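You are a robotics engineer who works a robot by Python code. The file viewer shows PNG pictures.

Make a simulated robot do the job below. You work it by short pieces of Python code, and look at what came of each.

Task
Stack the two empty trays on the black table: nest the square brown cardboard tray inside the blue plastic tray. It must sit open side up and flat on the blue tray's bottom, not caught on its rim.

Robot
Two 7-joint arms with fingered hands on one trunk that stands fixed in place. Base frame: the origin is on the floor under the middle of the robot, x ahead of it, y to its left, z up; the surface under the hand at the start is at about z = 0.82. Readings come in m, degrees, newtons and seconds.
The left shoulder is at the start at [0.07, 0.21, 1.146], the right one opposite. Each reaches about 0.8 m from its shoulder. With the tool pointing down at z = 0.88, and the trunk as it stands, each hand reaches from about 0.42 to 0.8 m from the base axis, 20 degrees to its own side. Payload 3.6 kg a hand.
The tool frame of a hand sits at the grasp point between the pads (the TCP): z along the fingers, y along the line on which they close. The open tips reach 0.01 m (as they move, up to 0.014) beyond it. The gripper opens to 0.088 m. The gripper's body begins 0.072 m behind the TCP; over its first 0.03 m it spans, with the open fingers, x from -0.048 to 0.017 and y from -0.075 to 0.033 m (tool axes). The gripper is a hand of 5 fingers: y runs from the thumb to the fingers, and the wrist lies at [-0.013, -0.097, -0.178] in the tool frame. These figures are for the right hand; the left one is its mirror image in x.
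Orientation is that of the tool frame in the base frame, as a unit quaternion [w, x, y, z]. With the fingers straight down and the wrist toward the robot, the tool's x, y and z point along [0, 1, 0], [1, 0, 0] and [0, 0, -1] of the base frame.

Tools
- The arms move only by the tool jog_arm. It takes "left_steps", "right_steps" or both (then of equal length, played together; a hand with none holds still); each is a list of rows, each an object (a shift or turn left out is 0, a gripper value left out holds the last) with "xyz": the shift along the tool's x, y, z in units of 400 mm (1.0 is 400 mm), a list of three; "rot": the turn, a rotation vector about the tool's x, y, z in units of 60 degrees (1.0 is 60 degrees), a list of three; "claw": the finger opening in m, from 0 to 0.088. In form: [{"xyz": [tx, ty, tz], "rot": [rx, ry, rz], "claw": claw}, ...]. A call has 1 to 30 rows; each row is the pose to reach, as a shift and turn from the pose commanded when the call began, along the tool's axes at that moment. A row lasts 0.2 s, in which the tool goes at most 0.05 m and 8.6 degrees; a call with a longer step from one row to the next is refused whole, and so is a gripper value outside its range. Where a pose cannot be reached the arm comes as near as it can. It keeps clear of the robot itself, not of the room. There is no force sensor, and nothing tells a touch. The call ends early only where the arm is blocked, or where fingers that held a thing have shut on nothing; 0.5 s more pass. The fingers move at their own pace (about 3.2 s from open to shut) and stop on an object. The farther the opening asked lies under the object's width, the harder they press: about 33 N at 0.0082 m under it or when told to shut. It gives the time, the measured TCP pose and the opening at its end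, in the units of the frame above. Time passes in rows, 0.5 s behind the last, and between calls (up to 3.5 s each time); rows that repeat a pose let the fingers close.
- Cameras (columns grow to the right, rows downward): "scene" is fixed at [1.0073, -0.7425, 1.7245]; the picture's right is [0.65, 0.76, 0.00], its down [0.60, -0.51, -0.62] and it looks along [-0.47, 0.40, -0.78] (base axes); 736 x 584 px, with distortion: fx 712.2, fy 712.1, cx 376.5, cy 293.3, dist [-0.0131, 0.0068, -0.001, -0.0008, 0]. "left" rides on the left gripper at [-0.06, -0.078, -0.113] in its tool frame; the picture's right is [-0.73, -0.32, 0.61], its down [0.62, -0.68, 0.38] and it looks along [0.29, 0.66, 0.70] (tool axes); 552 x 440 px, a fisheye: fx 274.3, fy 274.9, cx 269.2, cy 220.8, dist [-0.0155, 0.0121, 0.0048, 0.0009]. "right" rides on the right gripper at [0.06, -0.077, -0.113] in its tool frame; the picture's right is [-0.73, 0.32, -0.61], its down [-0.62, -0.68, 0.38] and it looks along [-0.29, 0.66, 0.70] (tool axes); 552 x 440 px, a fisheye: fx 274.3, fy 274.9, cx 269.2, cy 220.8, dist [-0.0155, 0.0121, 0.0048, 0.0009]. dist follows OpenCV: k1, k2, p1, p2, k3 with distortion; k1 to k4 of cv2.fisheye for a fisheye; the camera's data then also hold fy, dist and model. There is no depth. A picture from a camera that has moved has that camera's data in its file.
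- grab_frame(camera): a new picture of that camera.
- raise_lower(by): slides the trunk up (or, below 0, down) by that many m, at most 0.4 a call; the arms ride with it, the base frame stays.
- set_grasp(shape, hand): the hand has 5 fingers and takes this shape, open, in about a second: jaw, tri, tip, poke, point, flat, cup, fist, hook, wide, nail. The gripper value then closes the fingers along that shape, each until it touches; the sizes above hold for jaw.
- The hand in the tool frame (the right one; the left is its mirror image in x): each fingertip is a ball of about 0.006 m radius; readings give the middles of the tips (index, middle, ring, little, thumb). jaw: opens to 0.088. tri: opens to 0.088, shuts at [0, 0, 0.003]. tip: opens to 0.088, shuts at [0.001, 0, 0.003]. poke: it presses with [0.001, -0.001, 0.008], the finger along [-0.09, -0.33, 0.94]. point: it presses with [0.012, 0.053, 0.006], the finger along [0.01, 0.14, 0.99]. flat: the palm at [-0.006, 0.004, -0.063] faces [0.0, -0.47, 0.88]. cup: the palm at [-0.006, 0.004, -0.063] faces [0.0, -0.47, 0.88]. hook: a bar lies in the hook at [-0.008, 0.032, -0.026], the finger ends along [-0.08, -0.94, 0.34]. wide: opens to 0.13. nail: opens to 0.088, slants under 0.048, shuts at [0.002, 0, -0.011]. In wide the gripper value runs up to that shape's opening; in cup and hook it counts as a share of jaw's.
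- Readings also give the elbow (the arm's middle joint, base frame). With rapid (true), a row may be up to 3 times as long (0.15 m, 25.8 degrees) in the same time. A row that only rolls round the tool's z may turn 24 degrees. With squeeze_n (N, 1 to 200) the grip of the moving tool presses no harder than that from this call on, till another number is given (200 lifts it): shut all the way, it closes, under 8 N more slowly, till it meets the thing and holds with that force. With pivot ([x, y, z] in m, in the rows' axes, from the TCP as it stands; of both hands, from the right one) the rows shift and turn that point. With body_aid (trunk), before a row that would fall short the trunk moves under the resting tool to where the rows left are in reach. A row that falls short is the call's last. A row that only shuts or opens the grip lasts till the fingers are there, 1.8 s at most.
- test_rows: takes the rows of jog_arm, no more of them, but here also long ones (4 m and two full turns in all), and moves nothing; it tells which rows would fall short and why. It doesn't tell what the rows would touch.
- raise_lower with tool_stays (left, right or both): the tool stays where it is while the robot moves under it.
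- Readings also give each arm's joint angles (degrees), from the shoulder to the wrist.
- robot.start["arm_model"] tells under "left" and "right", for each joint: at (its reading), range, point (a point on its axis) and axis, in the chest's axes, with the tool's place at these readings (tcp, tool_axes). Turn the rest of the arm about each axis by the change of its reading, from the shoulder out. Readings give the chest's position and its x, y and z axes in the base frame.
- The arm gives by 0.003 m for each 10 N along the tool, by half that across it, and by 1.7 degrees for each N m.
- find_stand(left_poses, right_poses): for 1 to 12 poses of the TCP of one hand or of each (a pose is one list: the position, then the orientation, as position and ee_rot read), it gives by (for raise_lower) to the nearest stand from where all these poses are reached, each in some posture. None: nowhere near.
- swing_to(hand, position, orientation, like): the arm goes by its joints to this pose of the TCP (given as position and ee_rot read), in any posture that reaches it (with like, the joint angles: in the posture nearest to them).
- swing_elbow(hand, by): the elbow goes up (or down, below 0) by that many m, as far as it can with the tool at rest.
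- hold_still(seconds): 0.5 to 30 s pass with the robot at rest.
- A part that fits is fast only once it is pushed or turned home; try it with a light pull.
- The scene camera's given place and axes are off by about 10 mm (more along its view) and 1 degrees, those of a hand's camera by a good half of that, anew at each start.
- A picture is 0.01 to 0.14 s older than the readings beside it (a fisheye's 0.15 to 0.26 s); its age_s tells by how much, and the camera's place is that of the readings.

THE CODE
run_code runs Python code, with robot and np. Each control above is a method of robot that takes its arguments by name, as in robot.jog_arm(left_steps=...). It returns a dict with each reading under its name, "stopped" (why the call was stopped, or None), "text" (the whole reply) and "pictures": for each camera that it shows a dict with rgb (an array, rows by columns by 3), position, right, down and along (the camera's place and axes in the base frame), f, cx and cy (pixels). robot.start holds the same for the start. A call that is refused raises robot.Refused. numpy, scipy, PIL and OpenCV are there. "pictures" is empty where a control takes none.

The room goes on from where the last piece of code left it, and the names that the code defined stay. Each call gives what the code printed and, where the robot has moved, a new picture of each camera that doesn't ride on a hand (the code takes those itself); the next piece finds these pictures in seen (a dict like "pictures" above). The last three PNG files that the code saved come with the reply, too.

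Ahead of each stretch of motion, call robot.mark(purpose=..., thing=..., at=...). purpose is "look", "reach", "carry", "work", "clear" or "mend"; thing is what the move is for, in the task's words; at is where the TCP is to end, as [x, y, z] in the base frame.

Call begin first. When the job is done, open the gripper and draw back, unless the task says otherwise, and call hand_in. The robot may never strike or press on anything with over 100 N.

Request:
begin()

```text
The code runs in /workdir/runs/start0.
time: 0.0
left_position: [0.5145, -0.0534, 1.0688]
left_ee_rot: [-0.001, 0.707, 0.708, 0.0]
left_opening: 0.0876
left_shape: jaw
left_fingertips: [[-0.0055, 0.0489, 0.0019], [0.0086, 0.0501, 0.0037], [0.0235, 0.0504, 0.0002], [0.0361, 0.0484, -0.0163], [0.0006, -0.0496, 0.0011]]
left_joint angles: [113.9, 12.0, -98.4, 97.3, 75.6, -80.8, 87.6]
left_elbow: [0.3512, 0.2452, 1.2701]
right_position: [0.3045, -0.3964, 1.1423]
right_ee_rot: [0.0, 0.707, 0.707, -0.002]
right_opening: 0.0876
right_shape: jaw
right_fingertips: [[0.0056, 0.0487, 0.0026], [-0.009, 0.0499, 0.0039], [-0.0235, 0.0502, 0.0004], [-0.0359, 0.0476, -0.0163], [0.0002, -0.0501, 0.0012]]
right_joint angles: [79.7, 115.9, -42.0, 132.0, 106.4, -80.3, 22.9]
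right_elbow: [-0.0395, -0.4948, 1.1882]
trunk travel left (down, up): [-0.682, 0.258]
chest position: [0.0022, -0.0018, 1.1462]
chest axes: [[1.0, 0.0002, -0.0018], [-0.0002, 1.0, 0.0016], [0.0018, -0.0016, 1.0]]
at 0 s; pictures: scene
```

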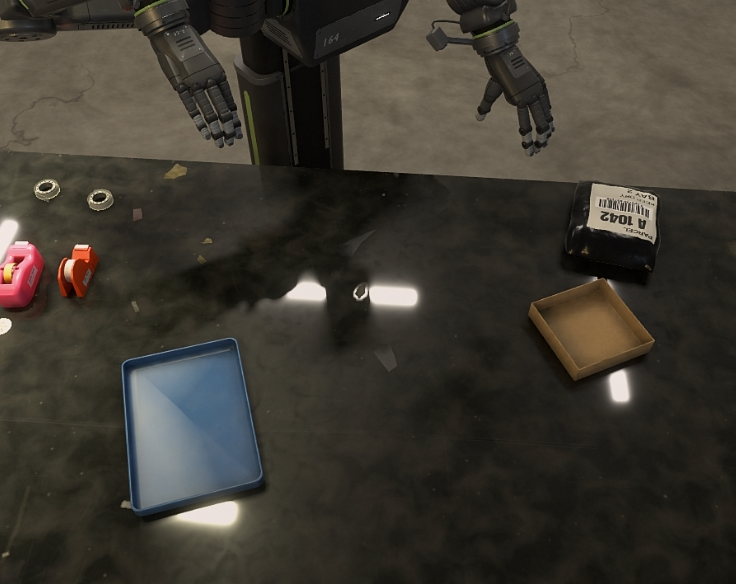

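```python
from PIL import Image
import cv2, os
print(robot.start.keys())
print(robot.start['arm_model'])
pics={}
for c in ['scene','left','right']:
    r=robot.grab_frame(camera=c)
    p=r['pictures'][c]; pics[c]=p
    print(c,{k:v for k,v in p.items() if k!='rgb'})
    im=Image.fromarray(p['rgb']); im.resize((im.width*2,im.height*2),Image.LANCZOS).save(f'{c}0.png')
```

```text
dict_keys(['stopped', 'text', 'time', 'left_position', 'left_ee_rot', 'left_opening', 'left_shape', 'left_fingertips', 'left_joint angles', 'left_elbow', 'right_position', 'right_ee_rot', 'right_opening', 'right_shape', 'right_fingertips', 'right_joint angles', 'right_elbow', 'trunk travel left (down, up)', 'chest position', 'chest axes', 'pictures', 'arm_model'])
{'left': {'at': [113.86, 11.96, -98.43, 97.35, 75.6, -80.84, 87.56], 'range': [[-66.0, 170.0], [-23.0, 147.0], [-147.0, 147.0], [2.0, 144.0], [-164.0, 164.0], [-81.0, 81.0], [-172.0, 172.0]], 'point': [[0.068, 0.1442, 0.0], [0.068, 0.2121, -0.0001], [0.1503, 0.2312, 0.0365], [0.3494, 0.2477, 0.1203], [0.3883, 0.1582, 0.1223], [0.4142, -0.0372, 0.1026], [0.4474, -0.0372, 0.0587]], 'axis': [[0.0, -1.0, 0.0016], [-0.4061, 0.0014, 0.9138], [-0.894, -0.2079, -0.3969], [0.3739, 0.1419, -0.9165], [-0.1306, 0.9864, 0.0995], [-0.7963, -0.0446, -0.6032], [-0.6038, 0.0012, 0.7971]], 'slides': [False, False, False, False, False, False, False], 'tcp': [0.5115, -0.0501, -0.075], 'tool_axes': [[-0.0009, 1.0, -0.0021], [1.0, 0.0009, 0.0025], [0.0025, -0.0021, -1.0]]}, 'right': {'at': [79.71, 115.9, -41.96, 132.04, 106.42, -80.3, 22.89], 'range': [[-66.0, 170.0], [-23.0, 147.0], [-147.0, 147.0], [2.0, 144.0], [-164.0, 164.0], [-81.0, 81.0], [-172.0, 172.0]], 'point': [[0.068, -0.1406, 0.0005], [0.068, -0.2085, 0.0006], [0.0284, -0.2913, 0.0078], [-0.0429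, -0.4929, 0.043], [0.0389, -0.482, 0.0953], [0.2023, -0.4056, 0.1769], [0.2355, -0.4057, 0.133]], 'axis': [[0.0, -1.0, 0.0016], [-0.177, -0.0015, -0.9842], [-0.43, -0.8994, 0.0787], [-0.54, 0.3261, 0.776], [0.8253, 0.386, 0.4121], [0.3111, -0.9199, 0.2387], [0.6036, -0.0027, -0.7973]], 'slides': [False, False, False, False, False, False, False], 'tcp': [0.2996, -0.3936, -0.0008], 'tool_axes': [[-0.0011, 1.0, -0.0042], [1.0, 0.0011, 0.0022], [0.0022, -0.0042, -1.0]]}}
scene {'position': array([ 1.0073, -0.7425,  1.7245]), 'right': array([0.6469, 0.7625, 0.    ]), 'down': array([ 0.5977, -0.5071, -0.6209]), 'along': array([-0.4735,  0.4017, -0.7839]), 'f': 712.2, 'cx': 376.5, 'cy': 293.3, 'fy': 712.1, 'dist': array([-0.0131,  0.0068, -0.001 , -0.0008,  0.    ]), 'model': 'radial', 'age_s': 0.116}
left {'position': array([ 0.4387, -0.1141,  1.184 ]), 'right': array([-0.3224, -0.7266, -0.6067]), 'down': array([-0.6834,  0.6222, -0.382 ]), 'along': array([ 0.655 ,  0.2915, -0.6971]), 'f': 274.3, 'cx': 269.2, 'cy': 220.8, 'fy': 274.9, 'dist': array([-0.0155,  0.0121,  0.0048,  0.0009]), 'model': 'fisheye', 'age_s': 0.229}
right {'position': array([ 0.2268, -0.337 ,  1.2563]), 'right': array([ 0.3247, -0.7251,  0.6073]), 'down': array([-0.6811, -0.6248, -0.3819]), 'along': array([ 0.6564, -0.2895, -0.6967]), 'f': 274.3, 'cx': 269.2, 'cy': 220.8, 'fy': 274.9, 'dist': array([-0.0155,  0.0121,  0.0048,  0.0009]), 'model': 'fisheye', 'age_s': 0.214}
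at 0 s; pictures: scene0.png, left0.png, right0.png
```

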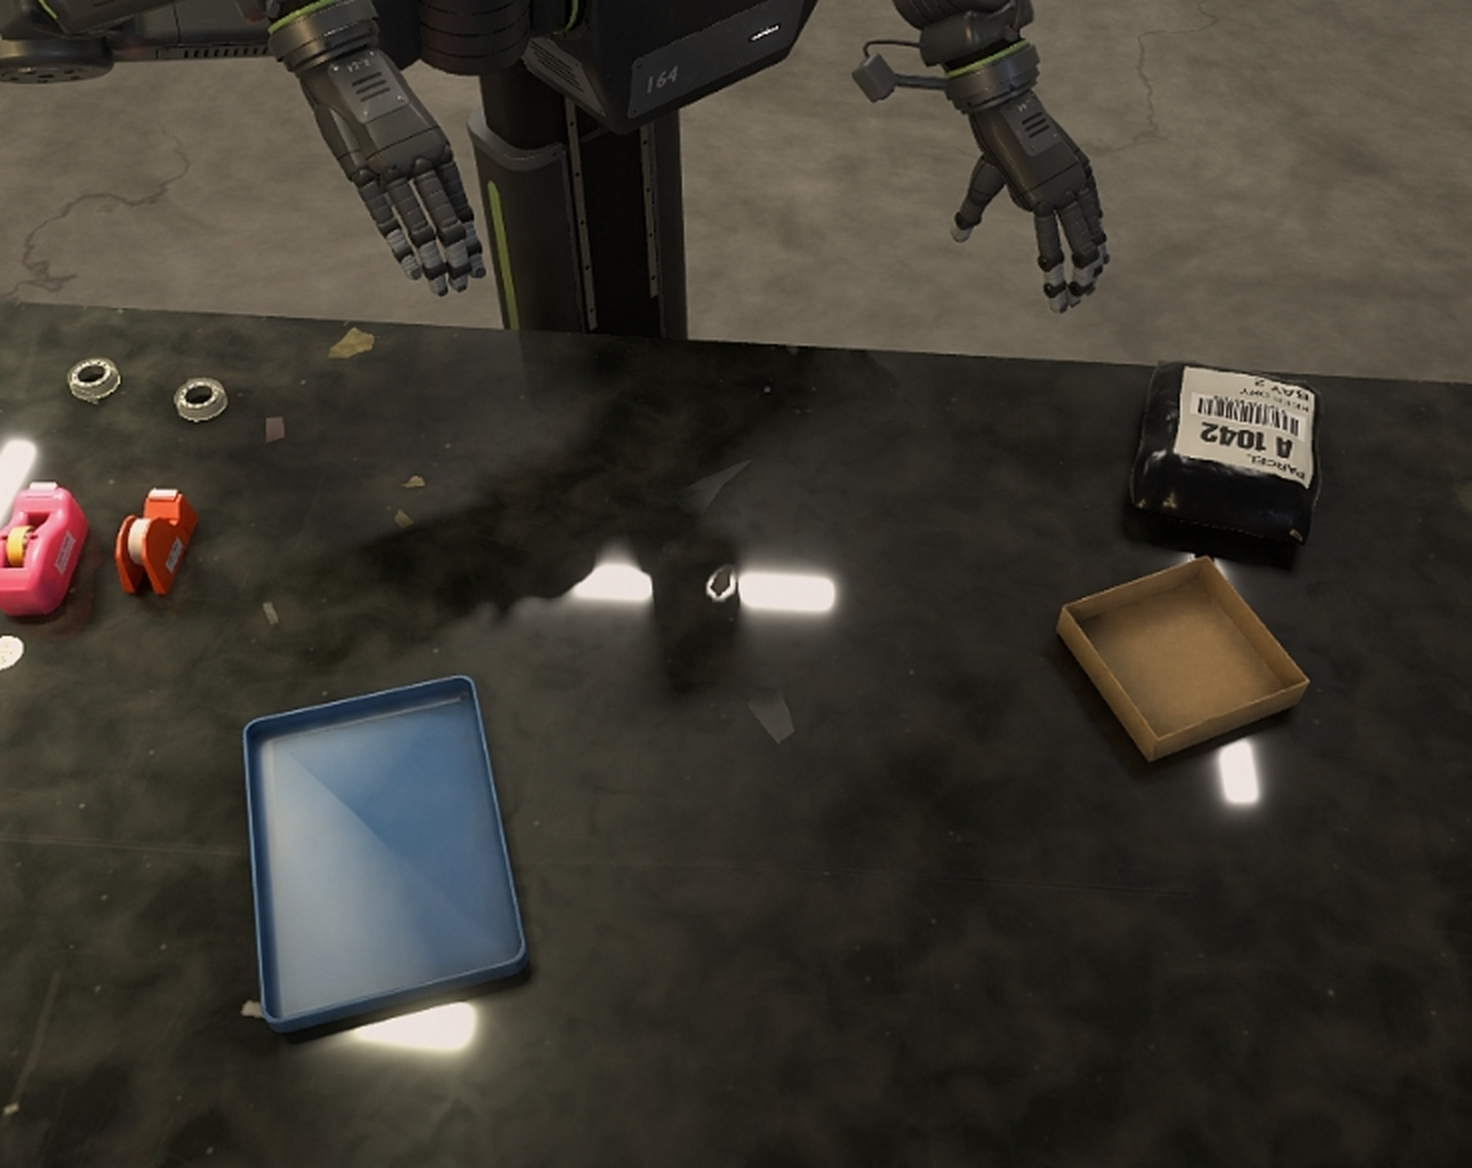

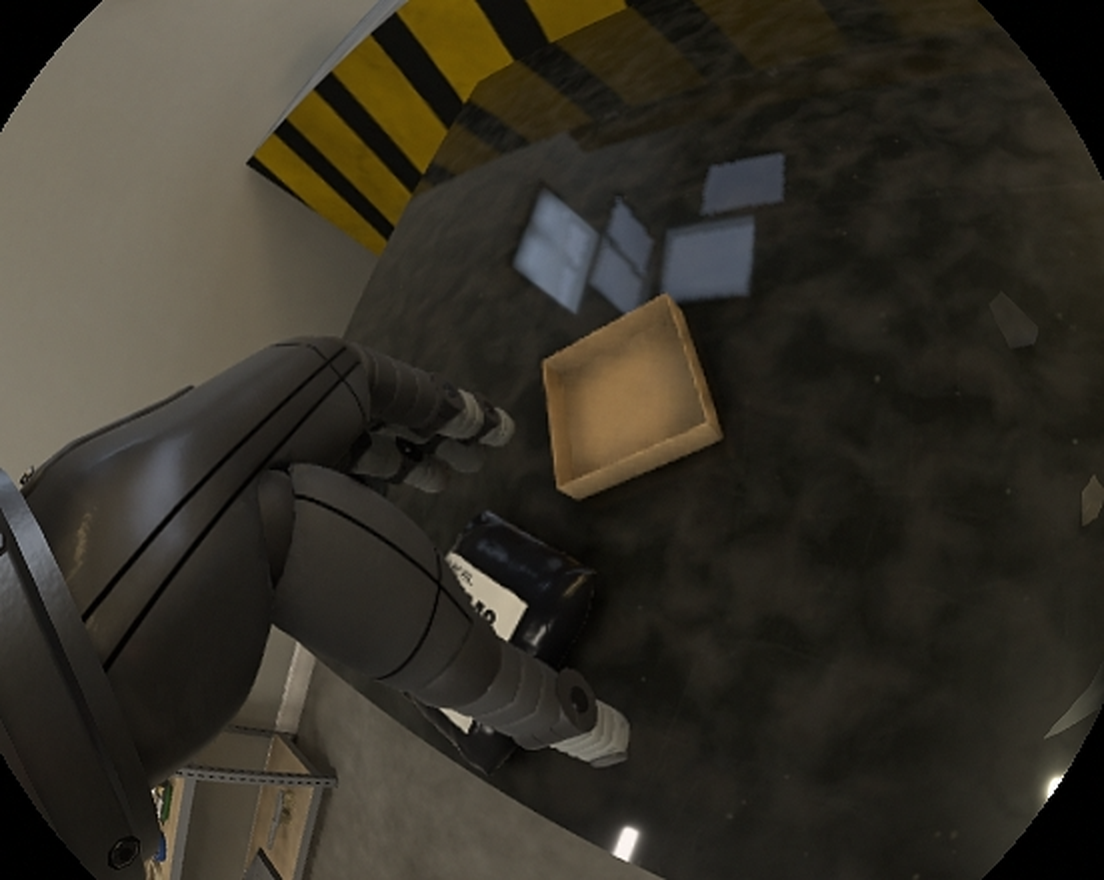

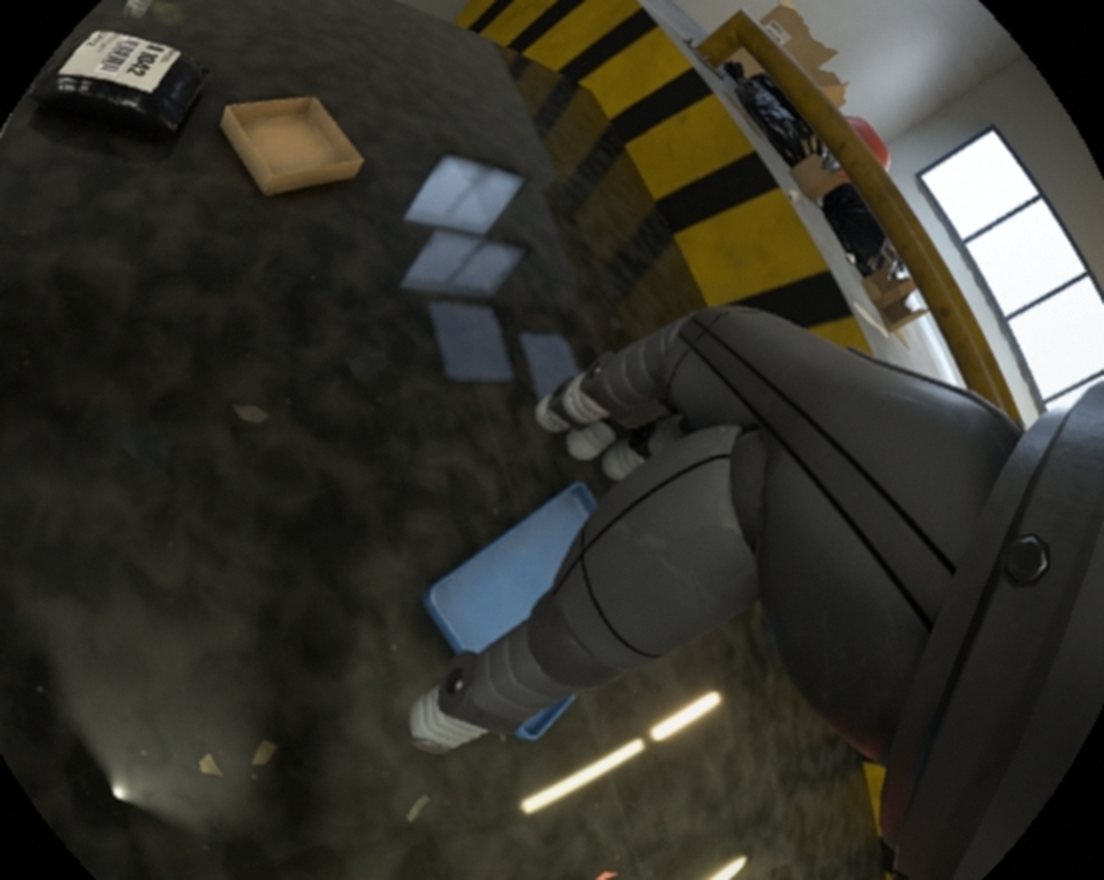

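```python
from PIL import ImageDraw
def avg(c,n=6):
    a=[robot.grab_frame(camera=c)['pictures'][c] for _ in range(n)]
    p=dict(a[-1]); p['rgb']=np.mean([x['rgb'].astype(float) for x in a],0).round().astype(np.uint8); return p
P0={c:avg(c) for c in ['scene','left','right']}
def crop(p,box,s,name,pts=None,gamma=0.8,step=10,lines=None):
    a=(255*(p['rgb']/255.)**gamma).astype(np.uint8)
    im=Image.fromarray(a).crop(box); im=im.resize((im.width*s,im.height*s),Image.BICUBIC)
    d=ImageDraw.Draw(im)
    for x in range((box[0]//step+1)*step,box[2],step):
        X=(x-box[0]+.5)*s; d.line([X,0,X,8],fill='yellow'); d.text((X-8,10),str(x),fill='yellow')
    for y in range((box[1]//step+1)*step,box[3],step):
        Y=(y-box[1]+.5)*s; d.line([0,Y,8,Y],fill='yellow'); d.text((10,Y-5),str(y),fill='yellow')
    if pts is not None:
        for (x,y) in pts:
            X=(x-box[0]+.5)*s;Y=(y-box[1]+.5)*s; d.ellipse([X-2,Y-2,X+2,Y+2],outline='red')
    if lines is not None:
        for L in lines:
            d.line([((x-box[0]+.5)*s,(y-box[1]+.5)*s) for x,y in L],fill=(0,255,0),width=1)
    im.save(name)
crop(P0['scene'],(520,270,665,390),8,'a.png')
crop(P0['left'],(260,138,372,258),9,'b.png')
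crop(P0['right'],(100,38,192,108),12,'c.png')
```

```text
at 0 s; pictures: a.png, b.png, c.png
```

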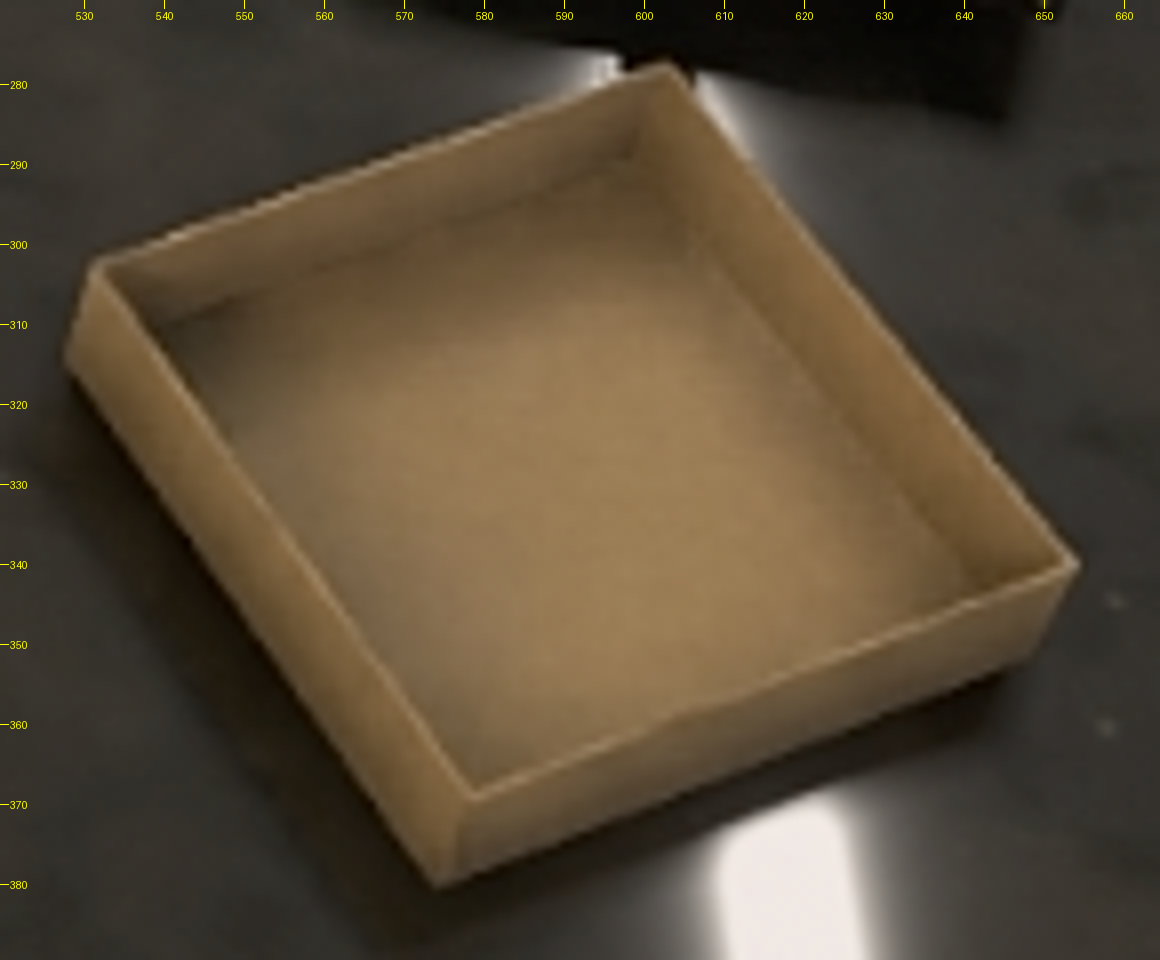

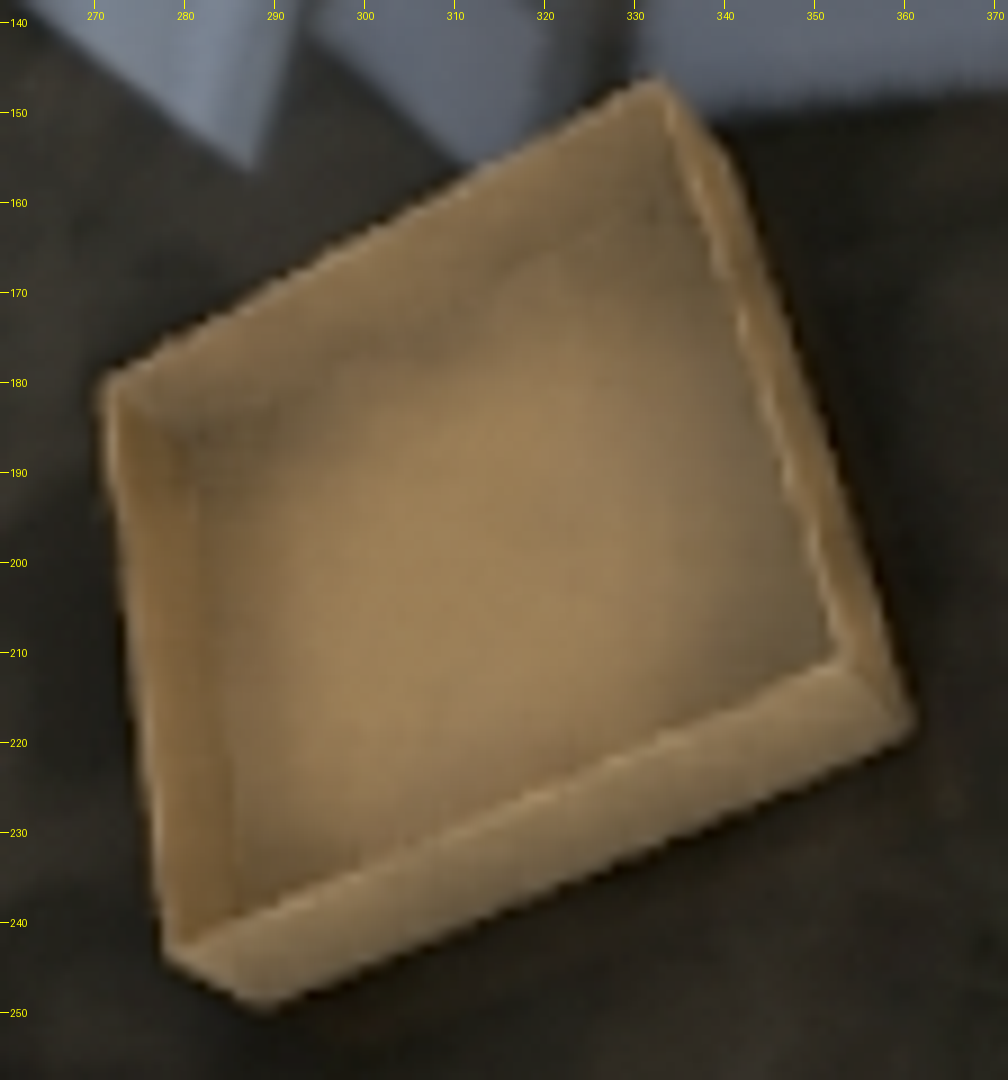

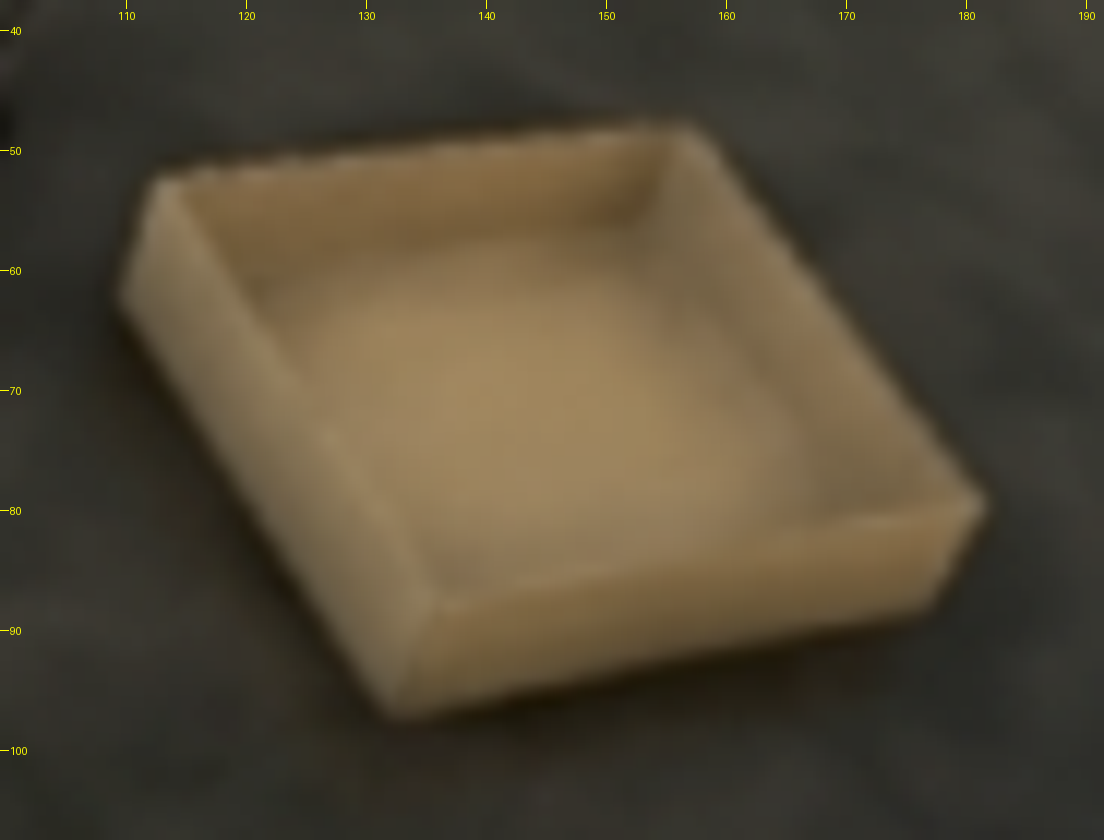

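```python
crop(P0['scene'],(110,328,280,528),6,'a.png')
crop(P0['right'],(200,230,320,380),8,'b.png')
crop(P0['scene'],(465,90,565,165),10,'c.png')
```

```text
at 0 s; pictures: a.png, b.png, c.png
```

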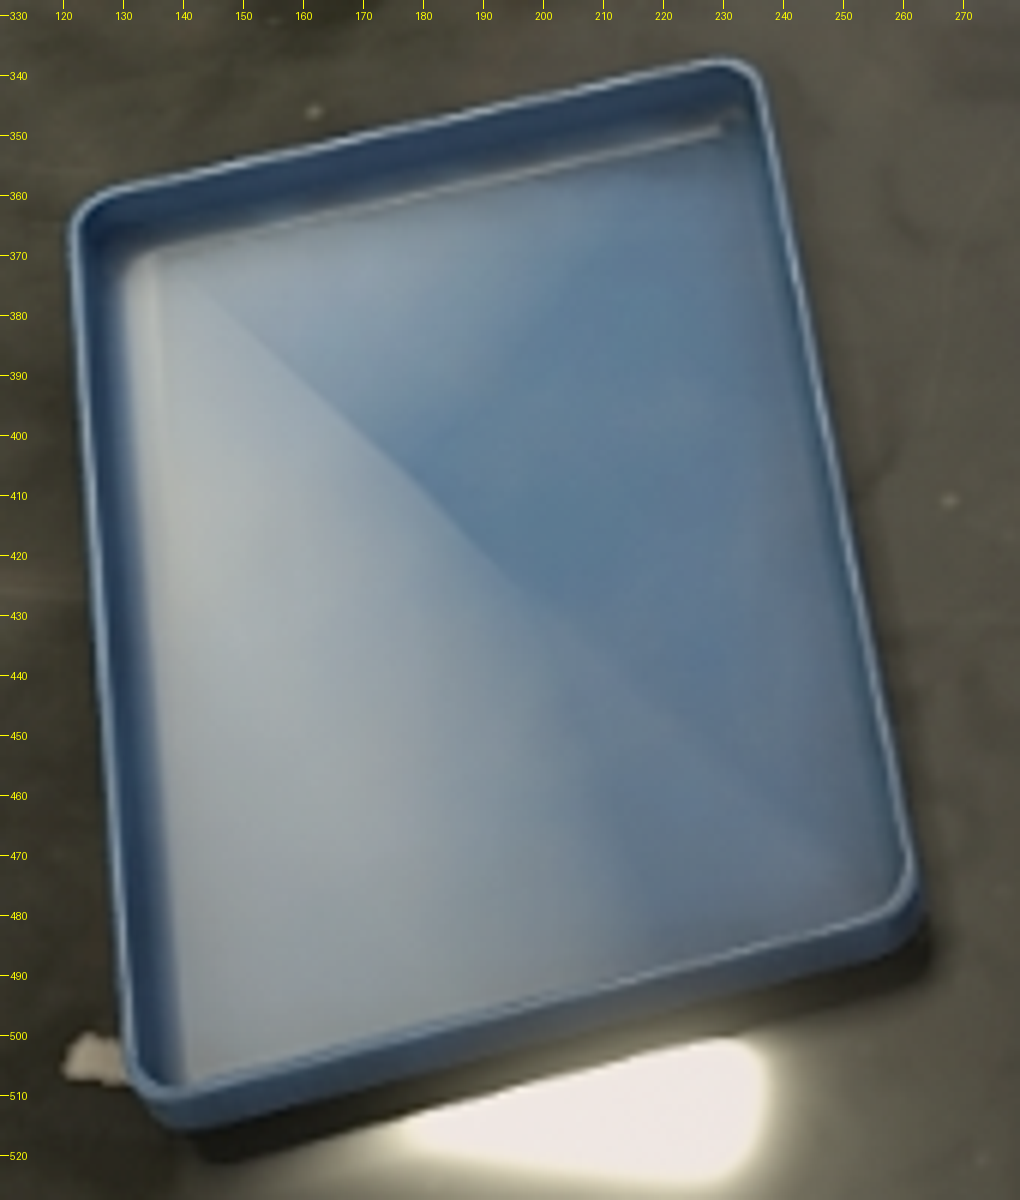

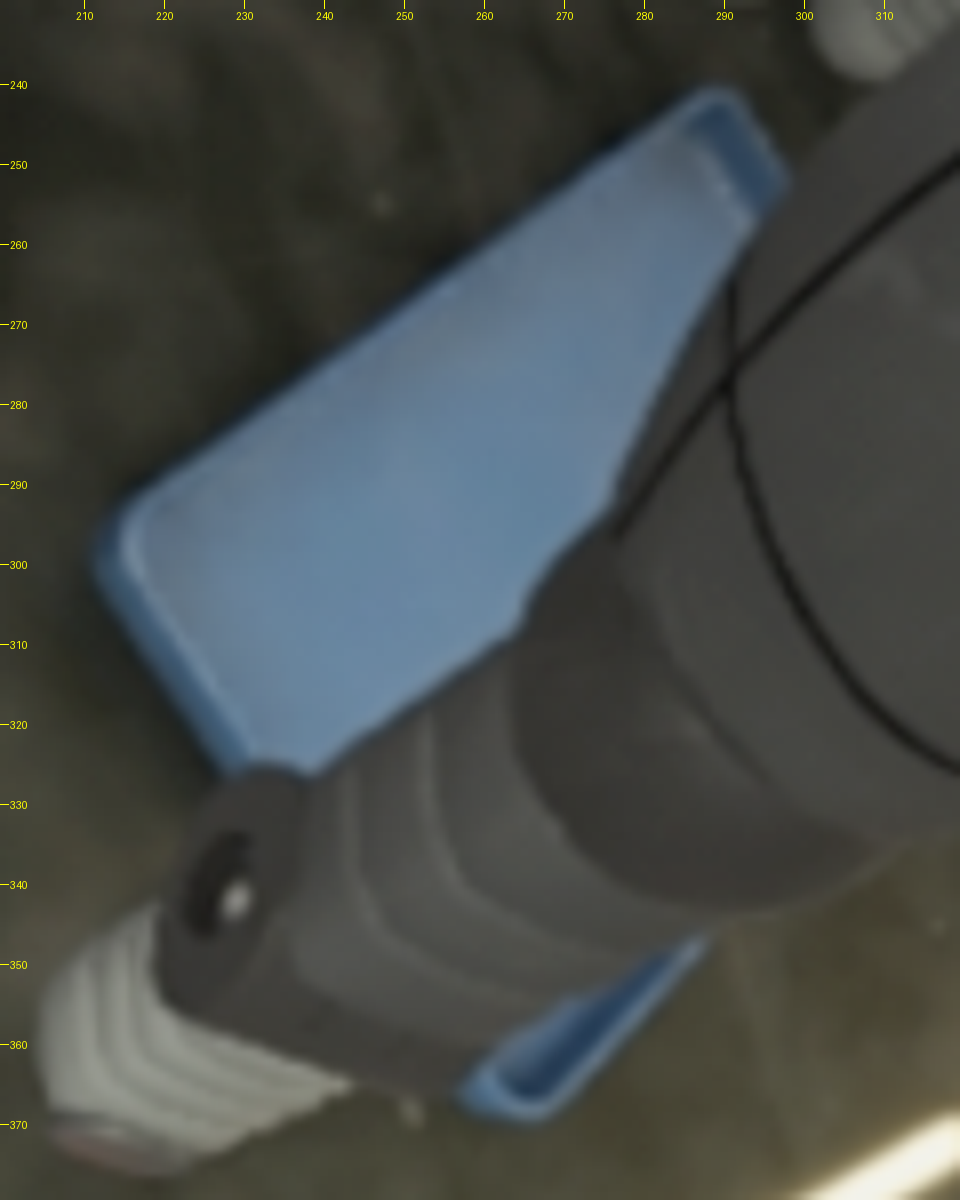

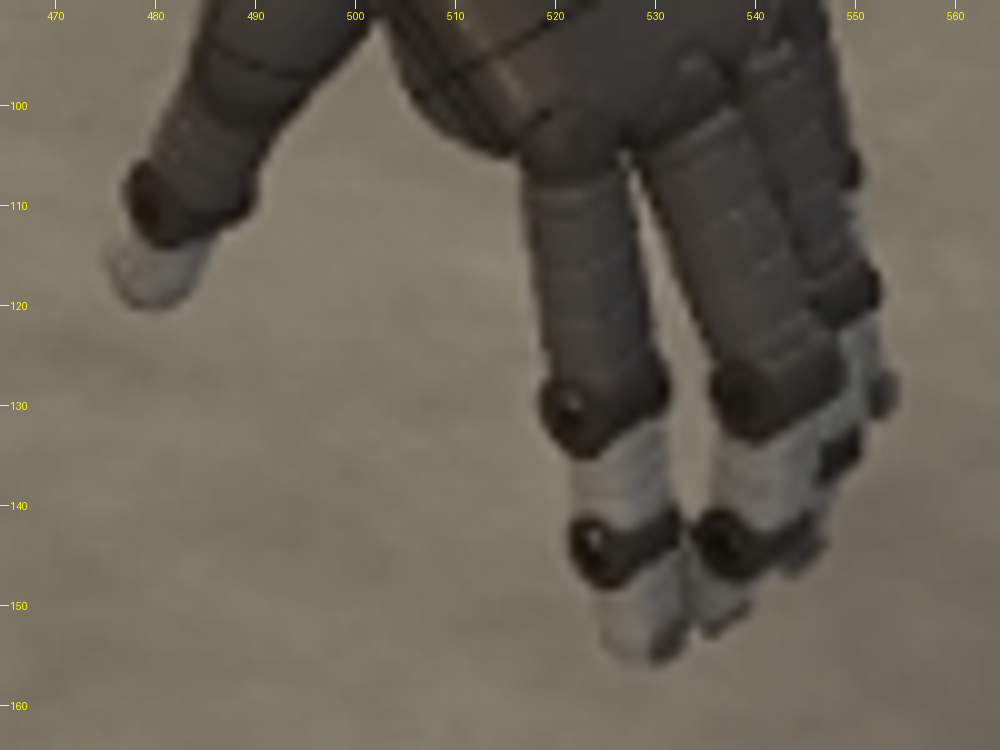

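```python
from scipy.spatial.transform import Rotation as Rot, Slerp
from scipy.optimize import least_squares
np.set_printoptions(precision=4,suppress=True,linewidth=150)
def Rc(p): 
    M=np.stack([p['right'],p['down'],p['along']],1); u,s,v=np.linalg.svd(M); return u@v
def K(p): return np.array([[p['f'],0,p['cx']],[0,p['fy'],p['cy']],[0,0,1.]])
def proj(p,X):
    X=np.atleast_2d(np.array(X,float)); Xc=(X-p['position'])@Rc(p)
    if p['model']=='fisheye':
        r=np.hypot(Xc[:,0],Xc[:,1]); th=np.arctan2(r,Xc[:,2]); k=p['dist']
        td=th*(1+k[0]*th**2+k[1]*th**4+k[2]*th**6+k[3]*th**8)
        return np.stack([p['f']*td*Xc[:,0]/r+p['cx'],p['fy']*td*Xc[:,1]/r+p['cy']],1)
    return cv2.projectPoints(Xc.reshape(-1,1,3),np.zeros(3),np.zeros(3),K(p),np.array(p['dist']))[0].reshape(-1,2)
def ray(p,uv):
    uv=np.array(uv,float).reshape(-1,1,2)
    n=(cv2.fisheye.undistortPoints(uv,K(p),np.array(p['dist'])) if p['model']=='fisheye' else cv2.undistortPoints(uv,K(p),np.array(p['dist']))).reshape(-1,2)
    d=np.c_[n,np.ones(len(n))]@Rc(p).T; return d/np.linalg.norm(d,axis=1)[:,None]
def onz(p,uv,z):
    d=ray(p,uv); return p['position']+d*((z-p['position'][2])/d[:,2])[:,None]
def tri(obs):
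    A=np.zeros((3,3));b=np.zeros(3);L=[]
    for p,uv in obs:
        d=ray(p,uv)[0];M=np.eye(3)-np.outer(d,d);A+=M;b+=M@p['position'];L.append((M,p['position']))
    X=np.linalg.solve(A,b); return X,[round(float(np.linalg.norm(M@(X-o))),4) for M,o in L]
def q2R(q): return Rot.from_quat([q[1],q[2],q[3],q[0]]).as_matrix()
def R2q(R): x,y,z,w=Rot.from_matrix(R).as_quat(); return [w,x,y,z]
# corners: A near-right, B far-right, C far-left, D near-left
obs={'scene':{'A':(531,302.3),'B':(578.3,369.5),'C':(654.5,340),'D':(603.5,276.8),'a':(527.3,314.5),'b':(574,381),'c':(648,352)},
'left':{'A':(353.5,211.7),'B':(333,145.3),'C':(270.5,179.7),'D':(277.7,244),'a':(361.5,218.3),'b':(340.8,155.5),'d':(288.5,250.3)},
'right':{'A':(135.3,88),'B':(182,79.3),'C':(157.3,47.5),'D':(112.3,52),'a':(132,97.7),'b':(177,88.5),'d':(109,62.3)}}
for k in 'ABCDabd':
    print(k,*tri([(P0[c],obs[c][k]) for c in obs if k in obs[c]]))
for c in obs:
    print(c); 
    for k in obs[c]: print(' ',k,onz(P0[c],obs[c][k],0.85 if k.isupper() else 0.82)[0])
st=robot.start
for h in ['left','right']:
    T=np.array(st[h+'_position'])+np.array(st[h+'_fingertips'])@q2R(st[h+'_ee_rot']).T
    print(h,proj(P0['scene'],T),proj(P0[h],T))
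bl=[(121,360.7),(235.3,336.3),(262.8,478),(131,512)]
B=onz(P0['scene'],bl,0.84);print(B,np.linalg.norm(B-np.roll(B,1,0),axis=1),B.mean(0))
```

```text
A [ 0.6487 -0.1035  0.8487] [0.0159, 0.0095, 0.0098]
B [ 0.777  -0.1459  0.8511] [0.0151, 0.0087, 0.0101]
C [ 0.8159 -0.0189  0.8523] [0.0145, 0.0091, 0.0092]
D [0.6879 0.0219 0.8524] [0.0153, 0.0095, 0.0094]
a [ 0.6495 -0.1054  0.819 ] [0.016, 0.0094, 0.0106]
b [ 0.7778 -0.1459  0.8187] [0.0145, 0.0088, 0.0095]
d [0.6935 0.0313 0.8202] [0.0053, 0.0053]
scene
  A [ 0.6479 -0.123   0.85  ]
  B [ 0.7753 -0.1628  0.85  ]
  C [ 0.8156 -0.0355  0.85  ]
  D [0.6883 0.0041 0.85  ]
  a [ 0.6483 -0.1245  0.82  ]
  b [ 0.7762 -0.1634  0.82  ]
  c [ 0.816  -0.0373  0.82  ]
left
  A [ 0.658  -0.0992  0.85  ]
  B [ 0.79   -0.1434  0.85  ]
  C [ 0.832  -0.0131  0.85  ]
  D [0.7008 0.0294 0.85  ]
  a [ 0.6591 -0.1017  0.82  ]
  b [ 0.788  -0.1432  0.82  ]
  d [0.6989 0.029  0.82  ]
right
  A [ 0.6477 -0.0936  0.85  ]
  B [ 0.7785 -0.1348  0.85  ]
  C [ 0.8186 -0.0071  0.85  ]
  D [0.6903 0.0349 0.85  ]
  a [ 0.6485 -0.0945  0.82  ]
  b [ 0.7755 -0.1368  0.82  ]
  d [0.688  0.0331 0.82  ]
left [[542.9645 148.418 ]
 [550.0077 145.5872]
 [557.5818 139.3091]
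 [564.6882 125.6155]
 [495.1793 112.6567]] [[255.0512 211.5082]
 [241.492  224.6019]
 [223.1314 235.7297]
 [193.9625 240.5252]
 [306.7774 359.144 ]]
right [[255.1288 131.9069]
 [246.238  137.9476]
 [236.3412 140.6753]
 [224.6832 133.1656]
 [209.8401  96.412 ]] [[283.1402 208.7962]
 [297.6888 222.1631]
 [315.643  232.9921]
 [344.7527 238.0358]
 [230.3698 355.2759]]
[[ 0.3261 -0.6588  0.84  ]
 [ 0.3982 -0.5058  0.84  ]
 [ 0.6128 -0.6039  0.84  ]
 [ 0.5422 -0.7588  0.84  ]] [0.2381 0.1692 0.236  0.1702] [ 0.4698 -0.6318  0.84  ]
at 0 s; pictures: none, as the robot has not moved
```

```python
def tips(st,h): return np.array(st[h+'_position'])+np.array(st[h+'_fingertips'])@q2R(st[h+'_ee_rot']).T
crop(P0['scene'],(150,90,260,270),6,'a.png',pts=proj(P0['scene'],tips(st,'right'))+[-15,3])
crop(P0['right'],(90,190,240,420),5,'b.png',gamma=0.6)
crop(P0['scene'],(120,190,420,390),4,'c.png',gamma=0.6,step=20)
for uv in [(125,206),(105,382),(131.5,376),(208.5,404),(247,254.5),(251,368.5)]:
    X=onz(P0['right'],uv,0.82); print(uv,X,proj(P0['scene'],X))
print(onz(P0['scene'],[(565,255),(652,275),(660,200),(577,190)],0.83))
```

```text
(125, 206) [[ 0.4423 -0.2646  0.82  ]] [[375.8219 282.044 ]]
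(105, 382) [[ 0.187  -0.3958  0.82  ]] [[223.1497 233.096 ]]
(131.5, 376) [[ 0.217 -0.426  0.82 ]] [[217.6514 251.3587]]
(208.5, 404) [[ 0.234 -0.561  0.82 ]] [[152.1151 297.7908]]
(247, 254.5) [[ 0.5269 -0.5062  0.82  ]] [[286.3886 399.9696]]
(251, 368.5) [[ 0.3276 -0.6114  0.82  ]] [[153.3528 351.5628]]
[[0.609  0.0097 0.83  ]
 [0.7303 0.085  0.83  ]
 [0.6334 0.2414 0.83  ]
 [0.5201 0.1476 0.83  ]]
at 0 s; pictures: a.png, b.png, c.png
```

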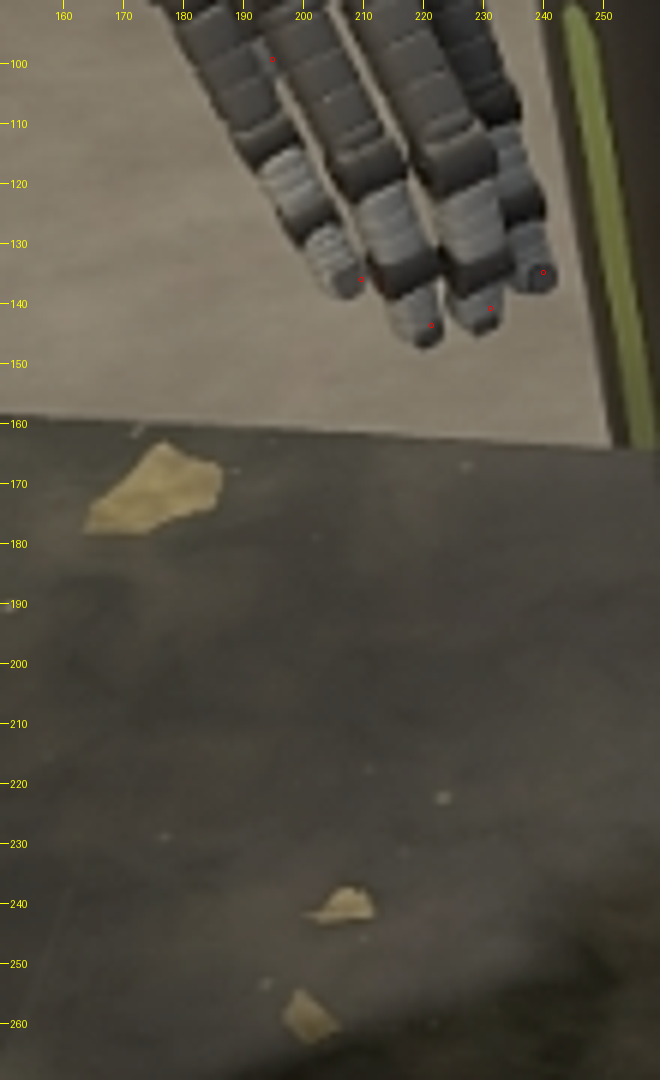

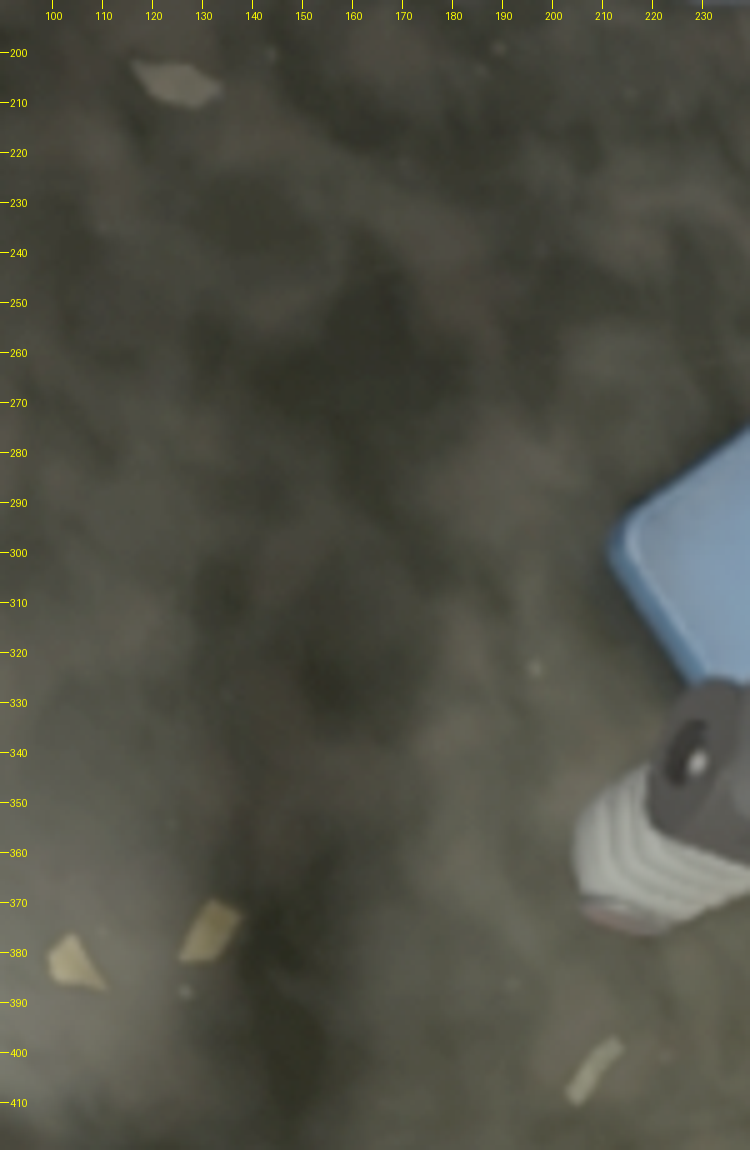

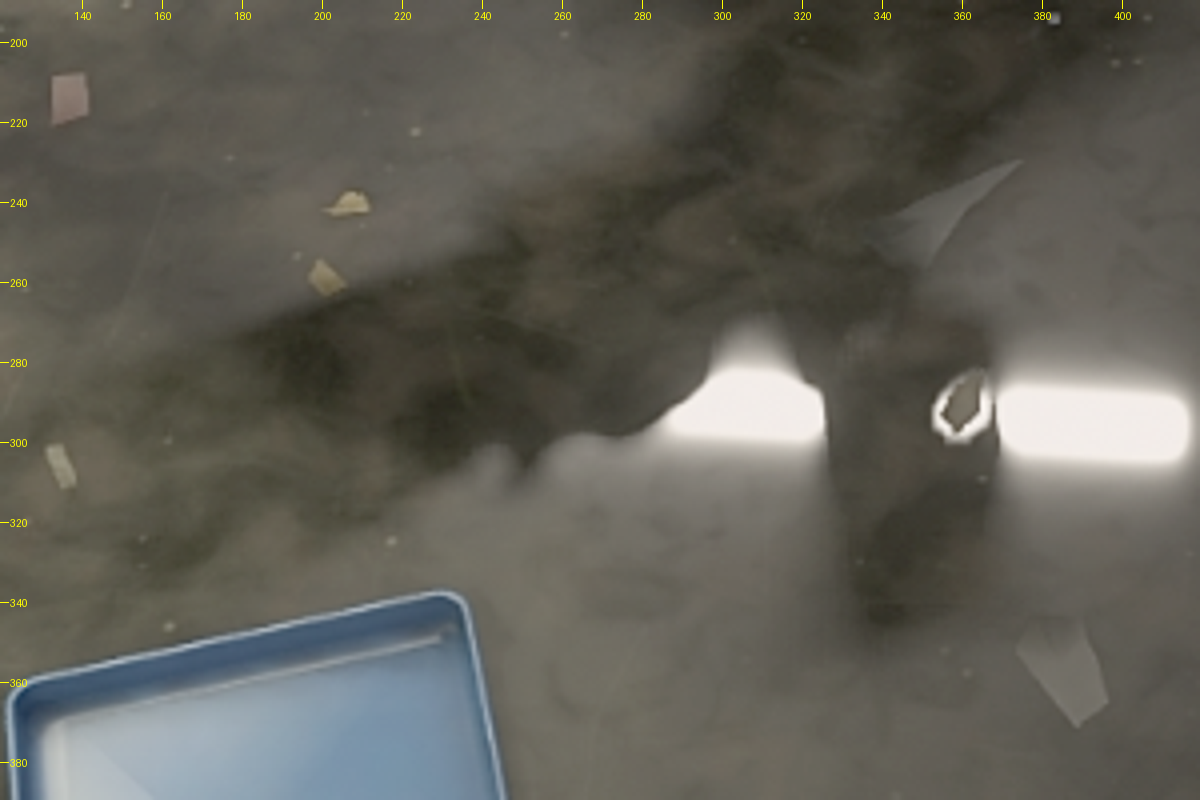

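```python
def corr(p,d):
    R=Rc(p); R2=R@Rot.from_rotvec(d[3:]).as_matrix(); q=dict(p)
    q['position']=p['position']+R@d[:3]; q['right'],q['down'],q['along']=R2.T; return q
def box(b,z0):
    x,y,a,l,w,h=b; u=np.array([np.cos(a),np.sin(a),0]); v=np.array([-np.sin(a),np.cos(a),0]); c=np.array([x,y,z0]); o={}
    for k,(i,j) in zip('abcd',[(-1,-1),(1,-1),(1,1),(-1,1)]):
        o[k]=c+i*l/2*u+j*w/2*v; o[k.upper()]=o[k]+[0,0,h]
    return o
views={'s0':('scene',P0['scene']),'l0':('left',P0['left']),'r0':('right',P0['right'])}
cobs={'s0':obs['scene'],'l0':obs['left'],'r0':obs['right']}
tp={'p1':{'s0':(359.7,291),'r0':(125,206.3),'l0':(546,250)},
    'p2':{'s0':(207,240.5),'r0':(103.8,382.7)},
    'p3':{'s0':(201,259),'r0':(131.5,376)},
    'p4':{'s0':(134.7,306),'r0':(208.2,403.7)},
    'p5':{'s0':(267.8,410.8),'r0':(247,254.7)},
    'p6':{'s0':(161.8,346),'r0':(251,368.5)},
    'p7':{'s0':(217.3,324.7),'r0':(196.5,323.3)},
    'p8':{'s0':(193.8,253.5),'r0':(126.6,387.8)}}
# rim-line points on the blue tray: (edge, pixel)
bobs={'s0':[('AD',(140,356.6)),('AD',(180,348.0)),('AD',(220,339.5)),('DC',(239.7,360)),('DC',(251.2,420)),('DC',(259.2,460)),('BC',(240,484.3)),('BC',(200,494.8)),('BC',(150,507.7)),('AB',(122.5,380)),('AB',(126.3,440)),('AB',(129.8,490))],
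      'r0':[('AD',(222,310)),('AD',(228.5,319.5)),('BC',(295,247)),('AB',(276,360.3)),('AB',(284,351)),('DC',(225,286.5)),('DC',(280,247))]}
tl,tr=tips(st,'left'),tips(st,'right')
kobs=[('s0',tl[0],(528.7,151.7),1.5),('s0',tl[1],(535.5,149),1.5),('s0',tl[4],(479.8,116),1.5),
      ('s0',tr[0],(238.5,134.7),1.5),('s0',tr[1],(229,141.3),1.5),('s0',tr[2],(219.5,143.7),1.5),('s0',tr[3],(207,136),1.5)]
def unpack(x):
    return dict(scene=x[0:6],left=x[6:12],right=x[12:18]),x[18],x[19:25],x[25:31],x[31:].reshape(-1,2)
def resid(x,verbose=False):
    D,z0,cb,bb,pp=unpack(x); V={k:corr(p,D[c]) for k,(c,p) in views.items()}; r=[]
    def add(n,v,s):
        v=np.atleast_1d(v); r.extend(v/s)
        if verbose: print(n,v)
    add('ps',D['scene'],np.array([.008,.008,.014,.014,.014,.014]))
    for h in ['left','right']: add('p'+h,D[h],np.array([.004,.004,.007,.008,.008,.008]))
    add('z',z0-.82,.005)
    C=box(cb,z0);Bx=box(bb,z0)
    for v in cobs:
        for k,uv in cobs[v].items(): add(v+k,proj(V[v],C[k])[0]-uv,.7)
    for (n,o),xy in zip(tp.items(),pp):
        for v,uv in o.items(): add(v+n,proj(V[v],[*xy,z0])[0]-uv,.7)
    for v in bobs:
        for e,uv in bobs[v]:
            n=np.cross(Bx[e[0]]-V[v]['position'],Bx[e[1]]-V[v]['position']); n/=np.linalg.norm(n)
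            add(v+e,n@ray(V[v],uv)[0]*V[v]['f'],.7)
    for v,X,uv,s in kobs: add(v+'tip',proj(V[v],X)[0]-uv,s)
    return np.array(r)
def solve(verbose=False):
    x0=np.r_[np.zeros(18),.82,[.733,-.055,-.31,.134,.134,.03],[.48,-.61,-.43,.237,.17,.02],np.concatenate([onz(views[list(o)[0]][1],list(o.values())[0],.82)[0,:2] for o in tp.values()])]
    s=least_squares(resid,x0,x_scale=0.01); sd=np.sqrt(np.diag(np.linalg.inv(s.jac.T@s.jac)))
    if verbose: resid(s.x,True)
    print('cost',s.cost,len(s.fun)); 
    for a,b in zip(unpack(s.x)[:4],unpack(sd)[:4]): print(a,'\n  +-',b)
    return unpack(s.x)
D,z0,cb,bb,pp=solve(True)
print(np.degrees([cb[2],bb[2]]))
```

```text
ps [0.0044 0.0036 0.0082 0.0101 0.0167 0.003 ]
pleft [ 0.0024 -0.0013  0.0045 -0.0015  0.      0.0026]
pright [0.0023 0.0099 0.0118 0.0119 0.     0.0187]
z [0.0013]
s0A [-0.2828 -0.244 ]
s0B [0.1857 0.1153]
s0C [0.1633 0.3739]
s0D [-0.2467  0.0561]
s0a [-0.0993 -0.328 ]
s0b [-0.3903  0.0587]
s0c [0.26   0.1039]
l0A [ 0.5202 -0.894 ]
l0B [0.0156 0.2644]
l0C [-0.0863  0.1872]
l0D [-0.1247 -0.0206]
l0a [-0.03    0.9745]
l0b [-0.0371  0.067 ]
l0d [-0.1536 -0.4751]
r0A [ 0.6047 -0.8525]
r0B [-0.1841 -0.1162]
r0C [-0.4774  0.44  ]
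r0D [-0.0792  0.3265]
r0a [-0.0218 -0.3873]
r0b [-0.1829 -0.4645]
r0d [0.0291 0.1363]
s0p1 [-0.2026 -0.5405]
r0p1 [ 0.3522 -0.186 ]
l0p1 [-0.0902 -0.0621]
s0p2 [ 0.7878 -0.2228]
r0p2 [0.4209 0.5378]
s0p3 [1.031  0.0393]
r0p3 [0.3971 0.8214]
s0p4 [ 1.6535 -0.8596]
r0p4 [1.8485 1.1646]
s0p5 [ 0.3901 -1.3157]
r0p5 [ 2.1198 -0.2003]
s0p6 [-8.1455  3.565 ]
r0p6 [-9.9923 -6.5617]
s0p7 [ 0.6613 -1.2153]
r0p7 [1.4021 0.2253]
s0p8 [ 1.025  -0.4435]
r0p8 [0.7011 0.6765]
s0AD [-0.0471]
s0AD [-0.3291]
s0AD [-0.517]
s0DC [1.0467]
s0DC [0.58]
s0DC [-0.0276]
s0BC [-0.6669]
s0BC [0.0378]
s0BC [0.7096]
s0AB [1.056]
s0AB [0.8668]
s0AB [0.4411]
r0AD [0.3852]
r0AD [0.5105]
r0BC [-0.1547]
r0AB [-1.4791]
r0AB [-1.8897]
r0DC [-0.923]
r0DC [-1.1856]
s0tip [-0.6951  0.454 ]
s0tip [-0.4625  0.3486]
s0tip [0.3449 0.5238]
s0tip [-0.4187  0.3526]
s0tip [ 0.052 -0.191]
s0tip [-0.5248  0.1119]
s0tip [0.0496 0.1474]
cost 281.17362856873797 128
{'scene': array([0.0044, 0.0036, 0.0082, 0.0101, 0.0167, 0.003 ]), 'left': array([ 0.0024, -0.0013,  0.0045, -0.0015,  0.    ,  0.0026]), 'right': array([0.0023, 0.0099, 0.0118, 0.0119, 0.    , 0.0187])} 
  +- {'scene': array([0.0046, 0.0041, 0.0038, 0.0043, 0.0044, 0.003 ]), 'left': array([0.0025, 0.003 , 0.0019, 0.0053, 0.0054, 0.005 ]), 'right': array([0.0028, 0.0023, 0.0018, 0.004 , 0.0045, 0.0034])}
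0.8213416939321608 
  +- 0.002876049869026242
[ 0.7413 -0.0587 -0.316   0.1344  0.1342  0.031 ] 
  +- [0.0019 0.0027 0.0051 0.0009 0.0009 0.0008]
[ 0.4749 -0.6065 -0.4504  0.2374  0.1679  0.0152] 
  +- [0.0023 0.0018 0.0061 0.0014 0.0012 0.0011]
[-18.1054 -25.8044]
at 0 s; pictures: none, as the robot has not moved
```

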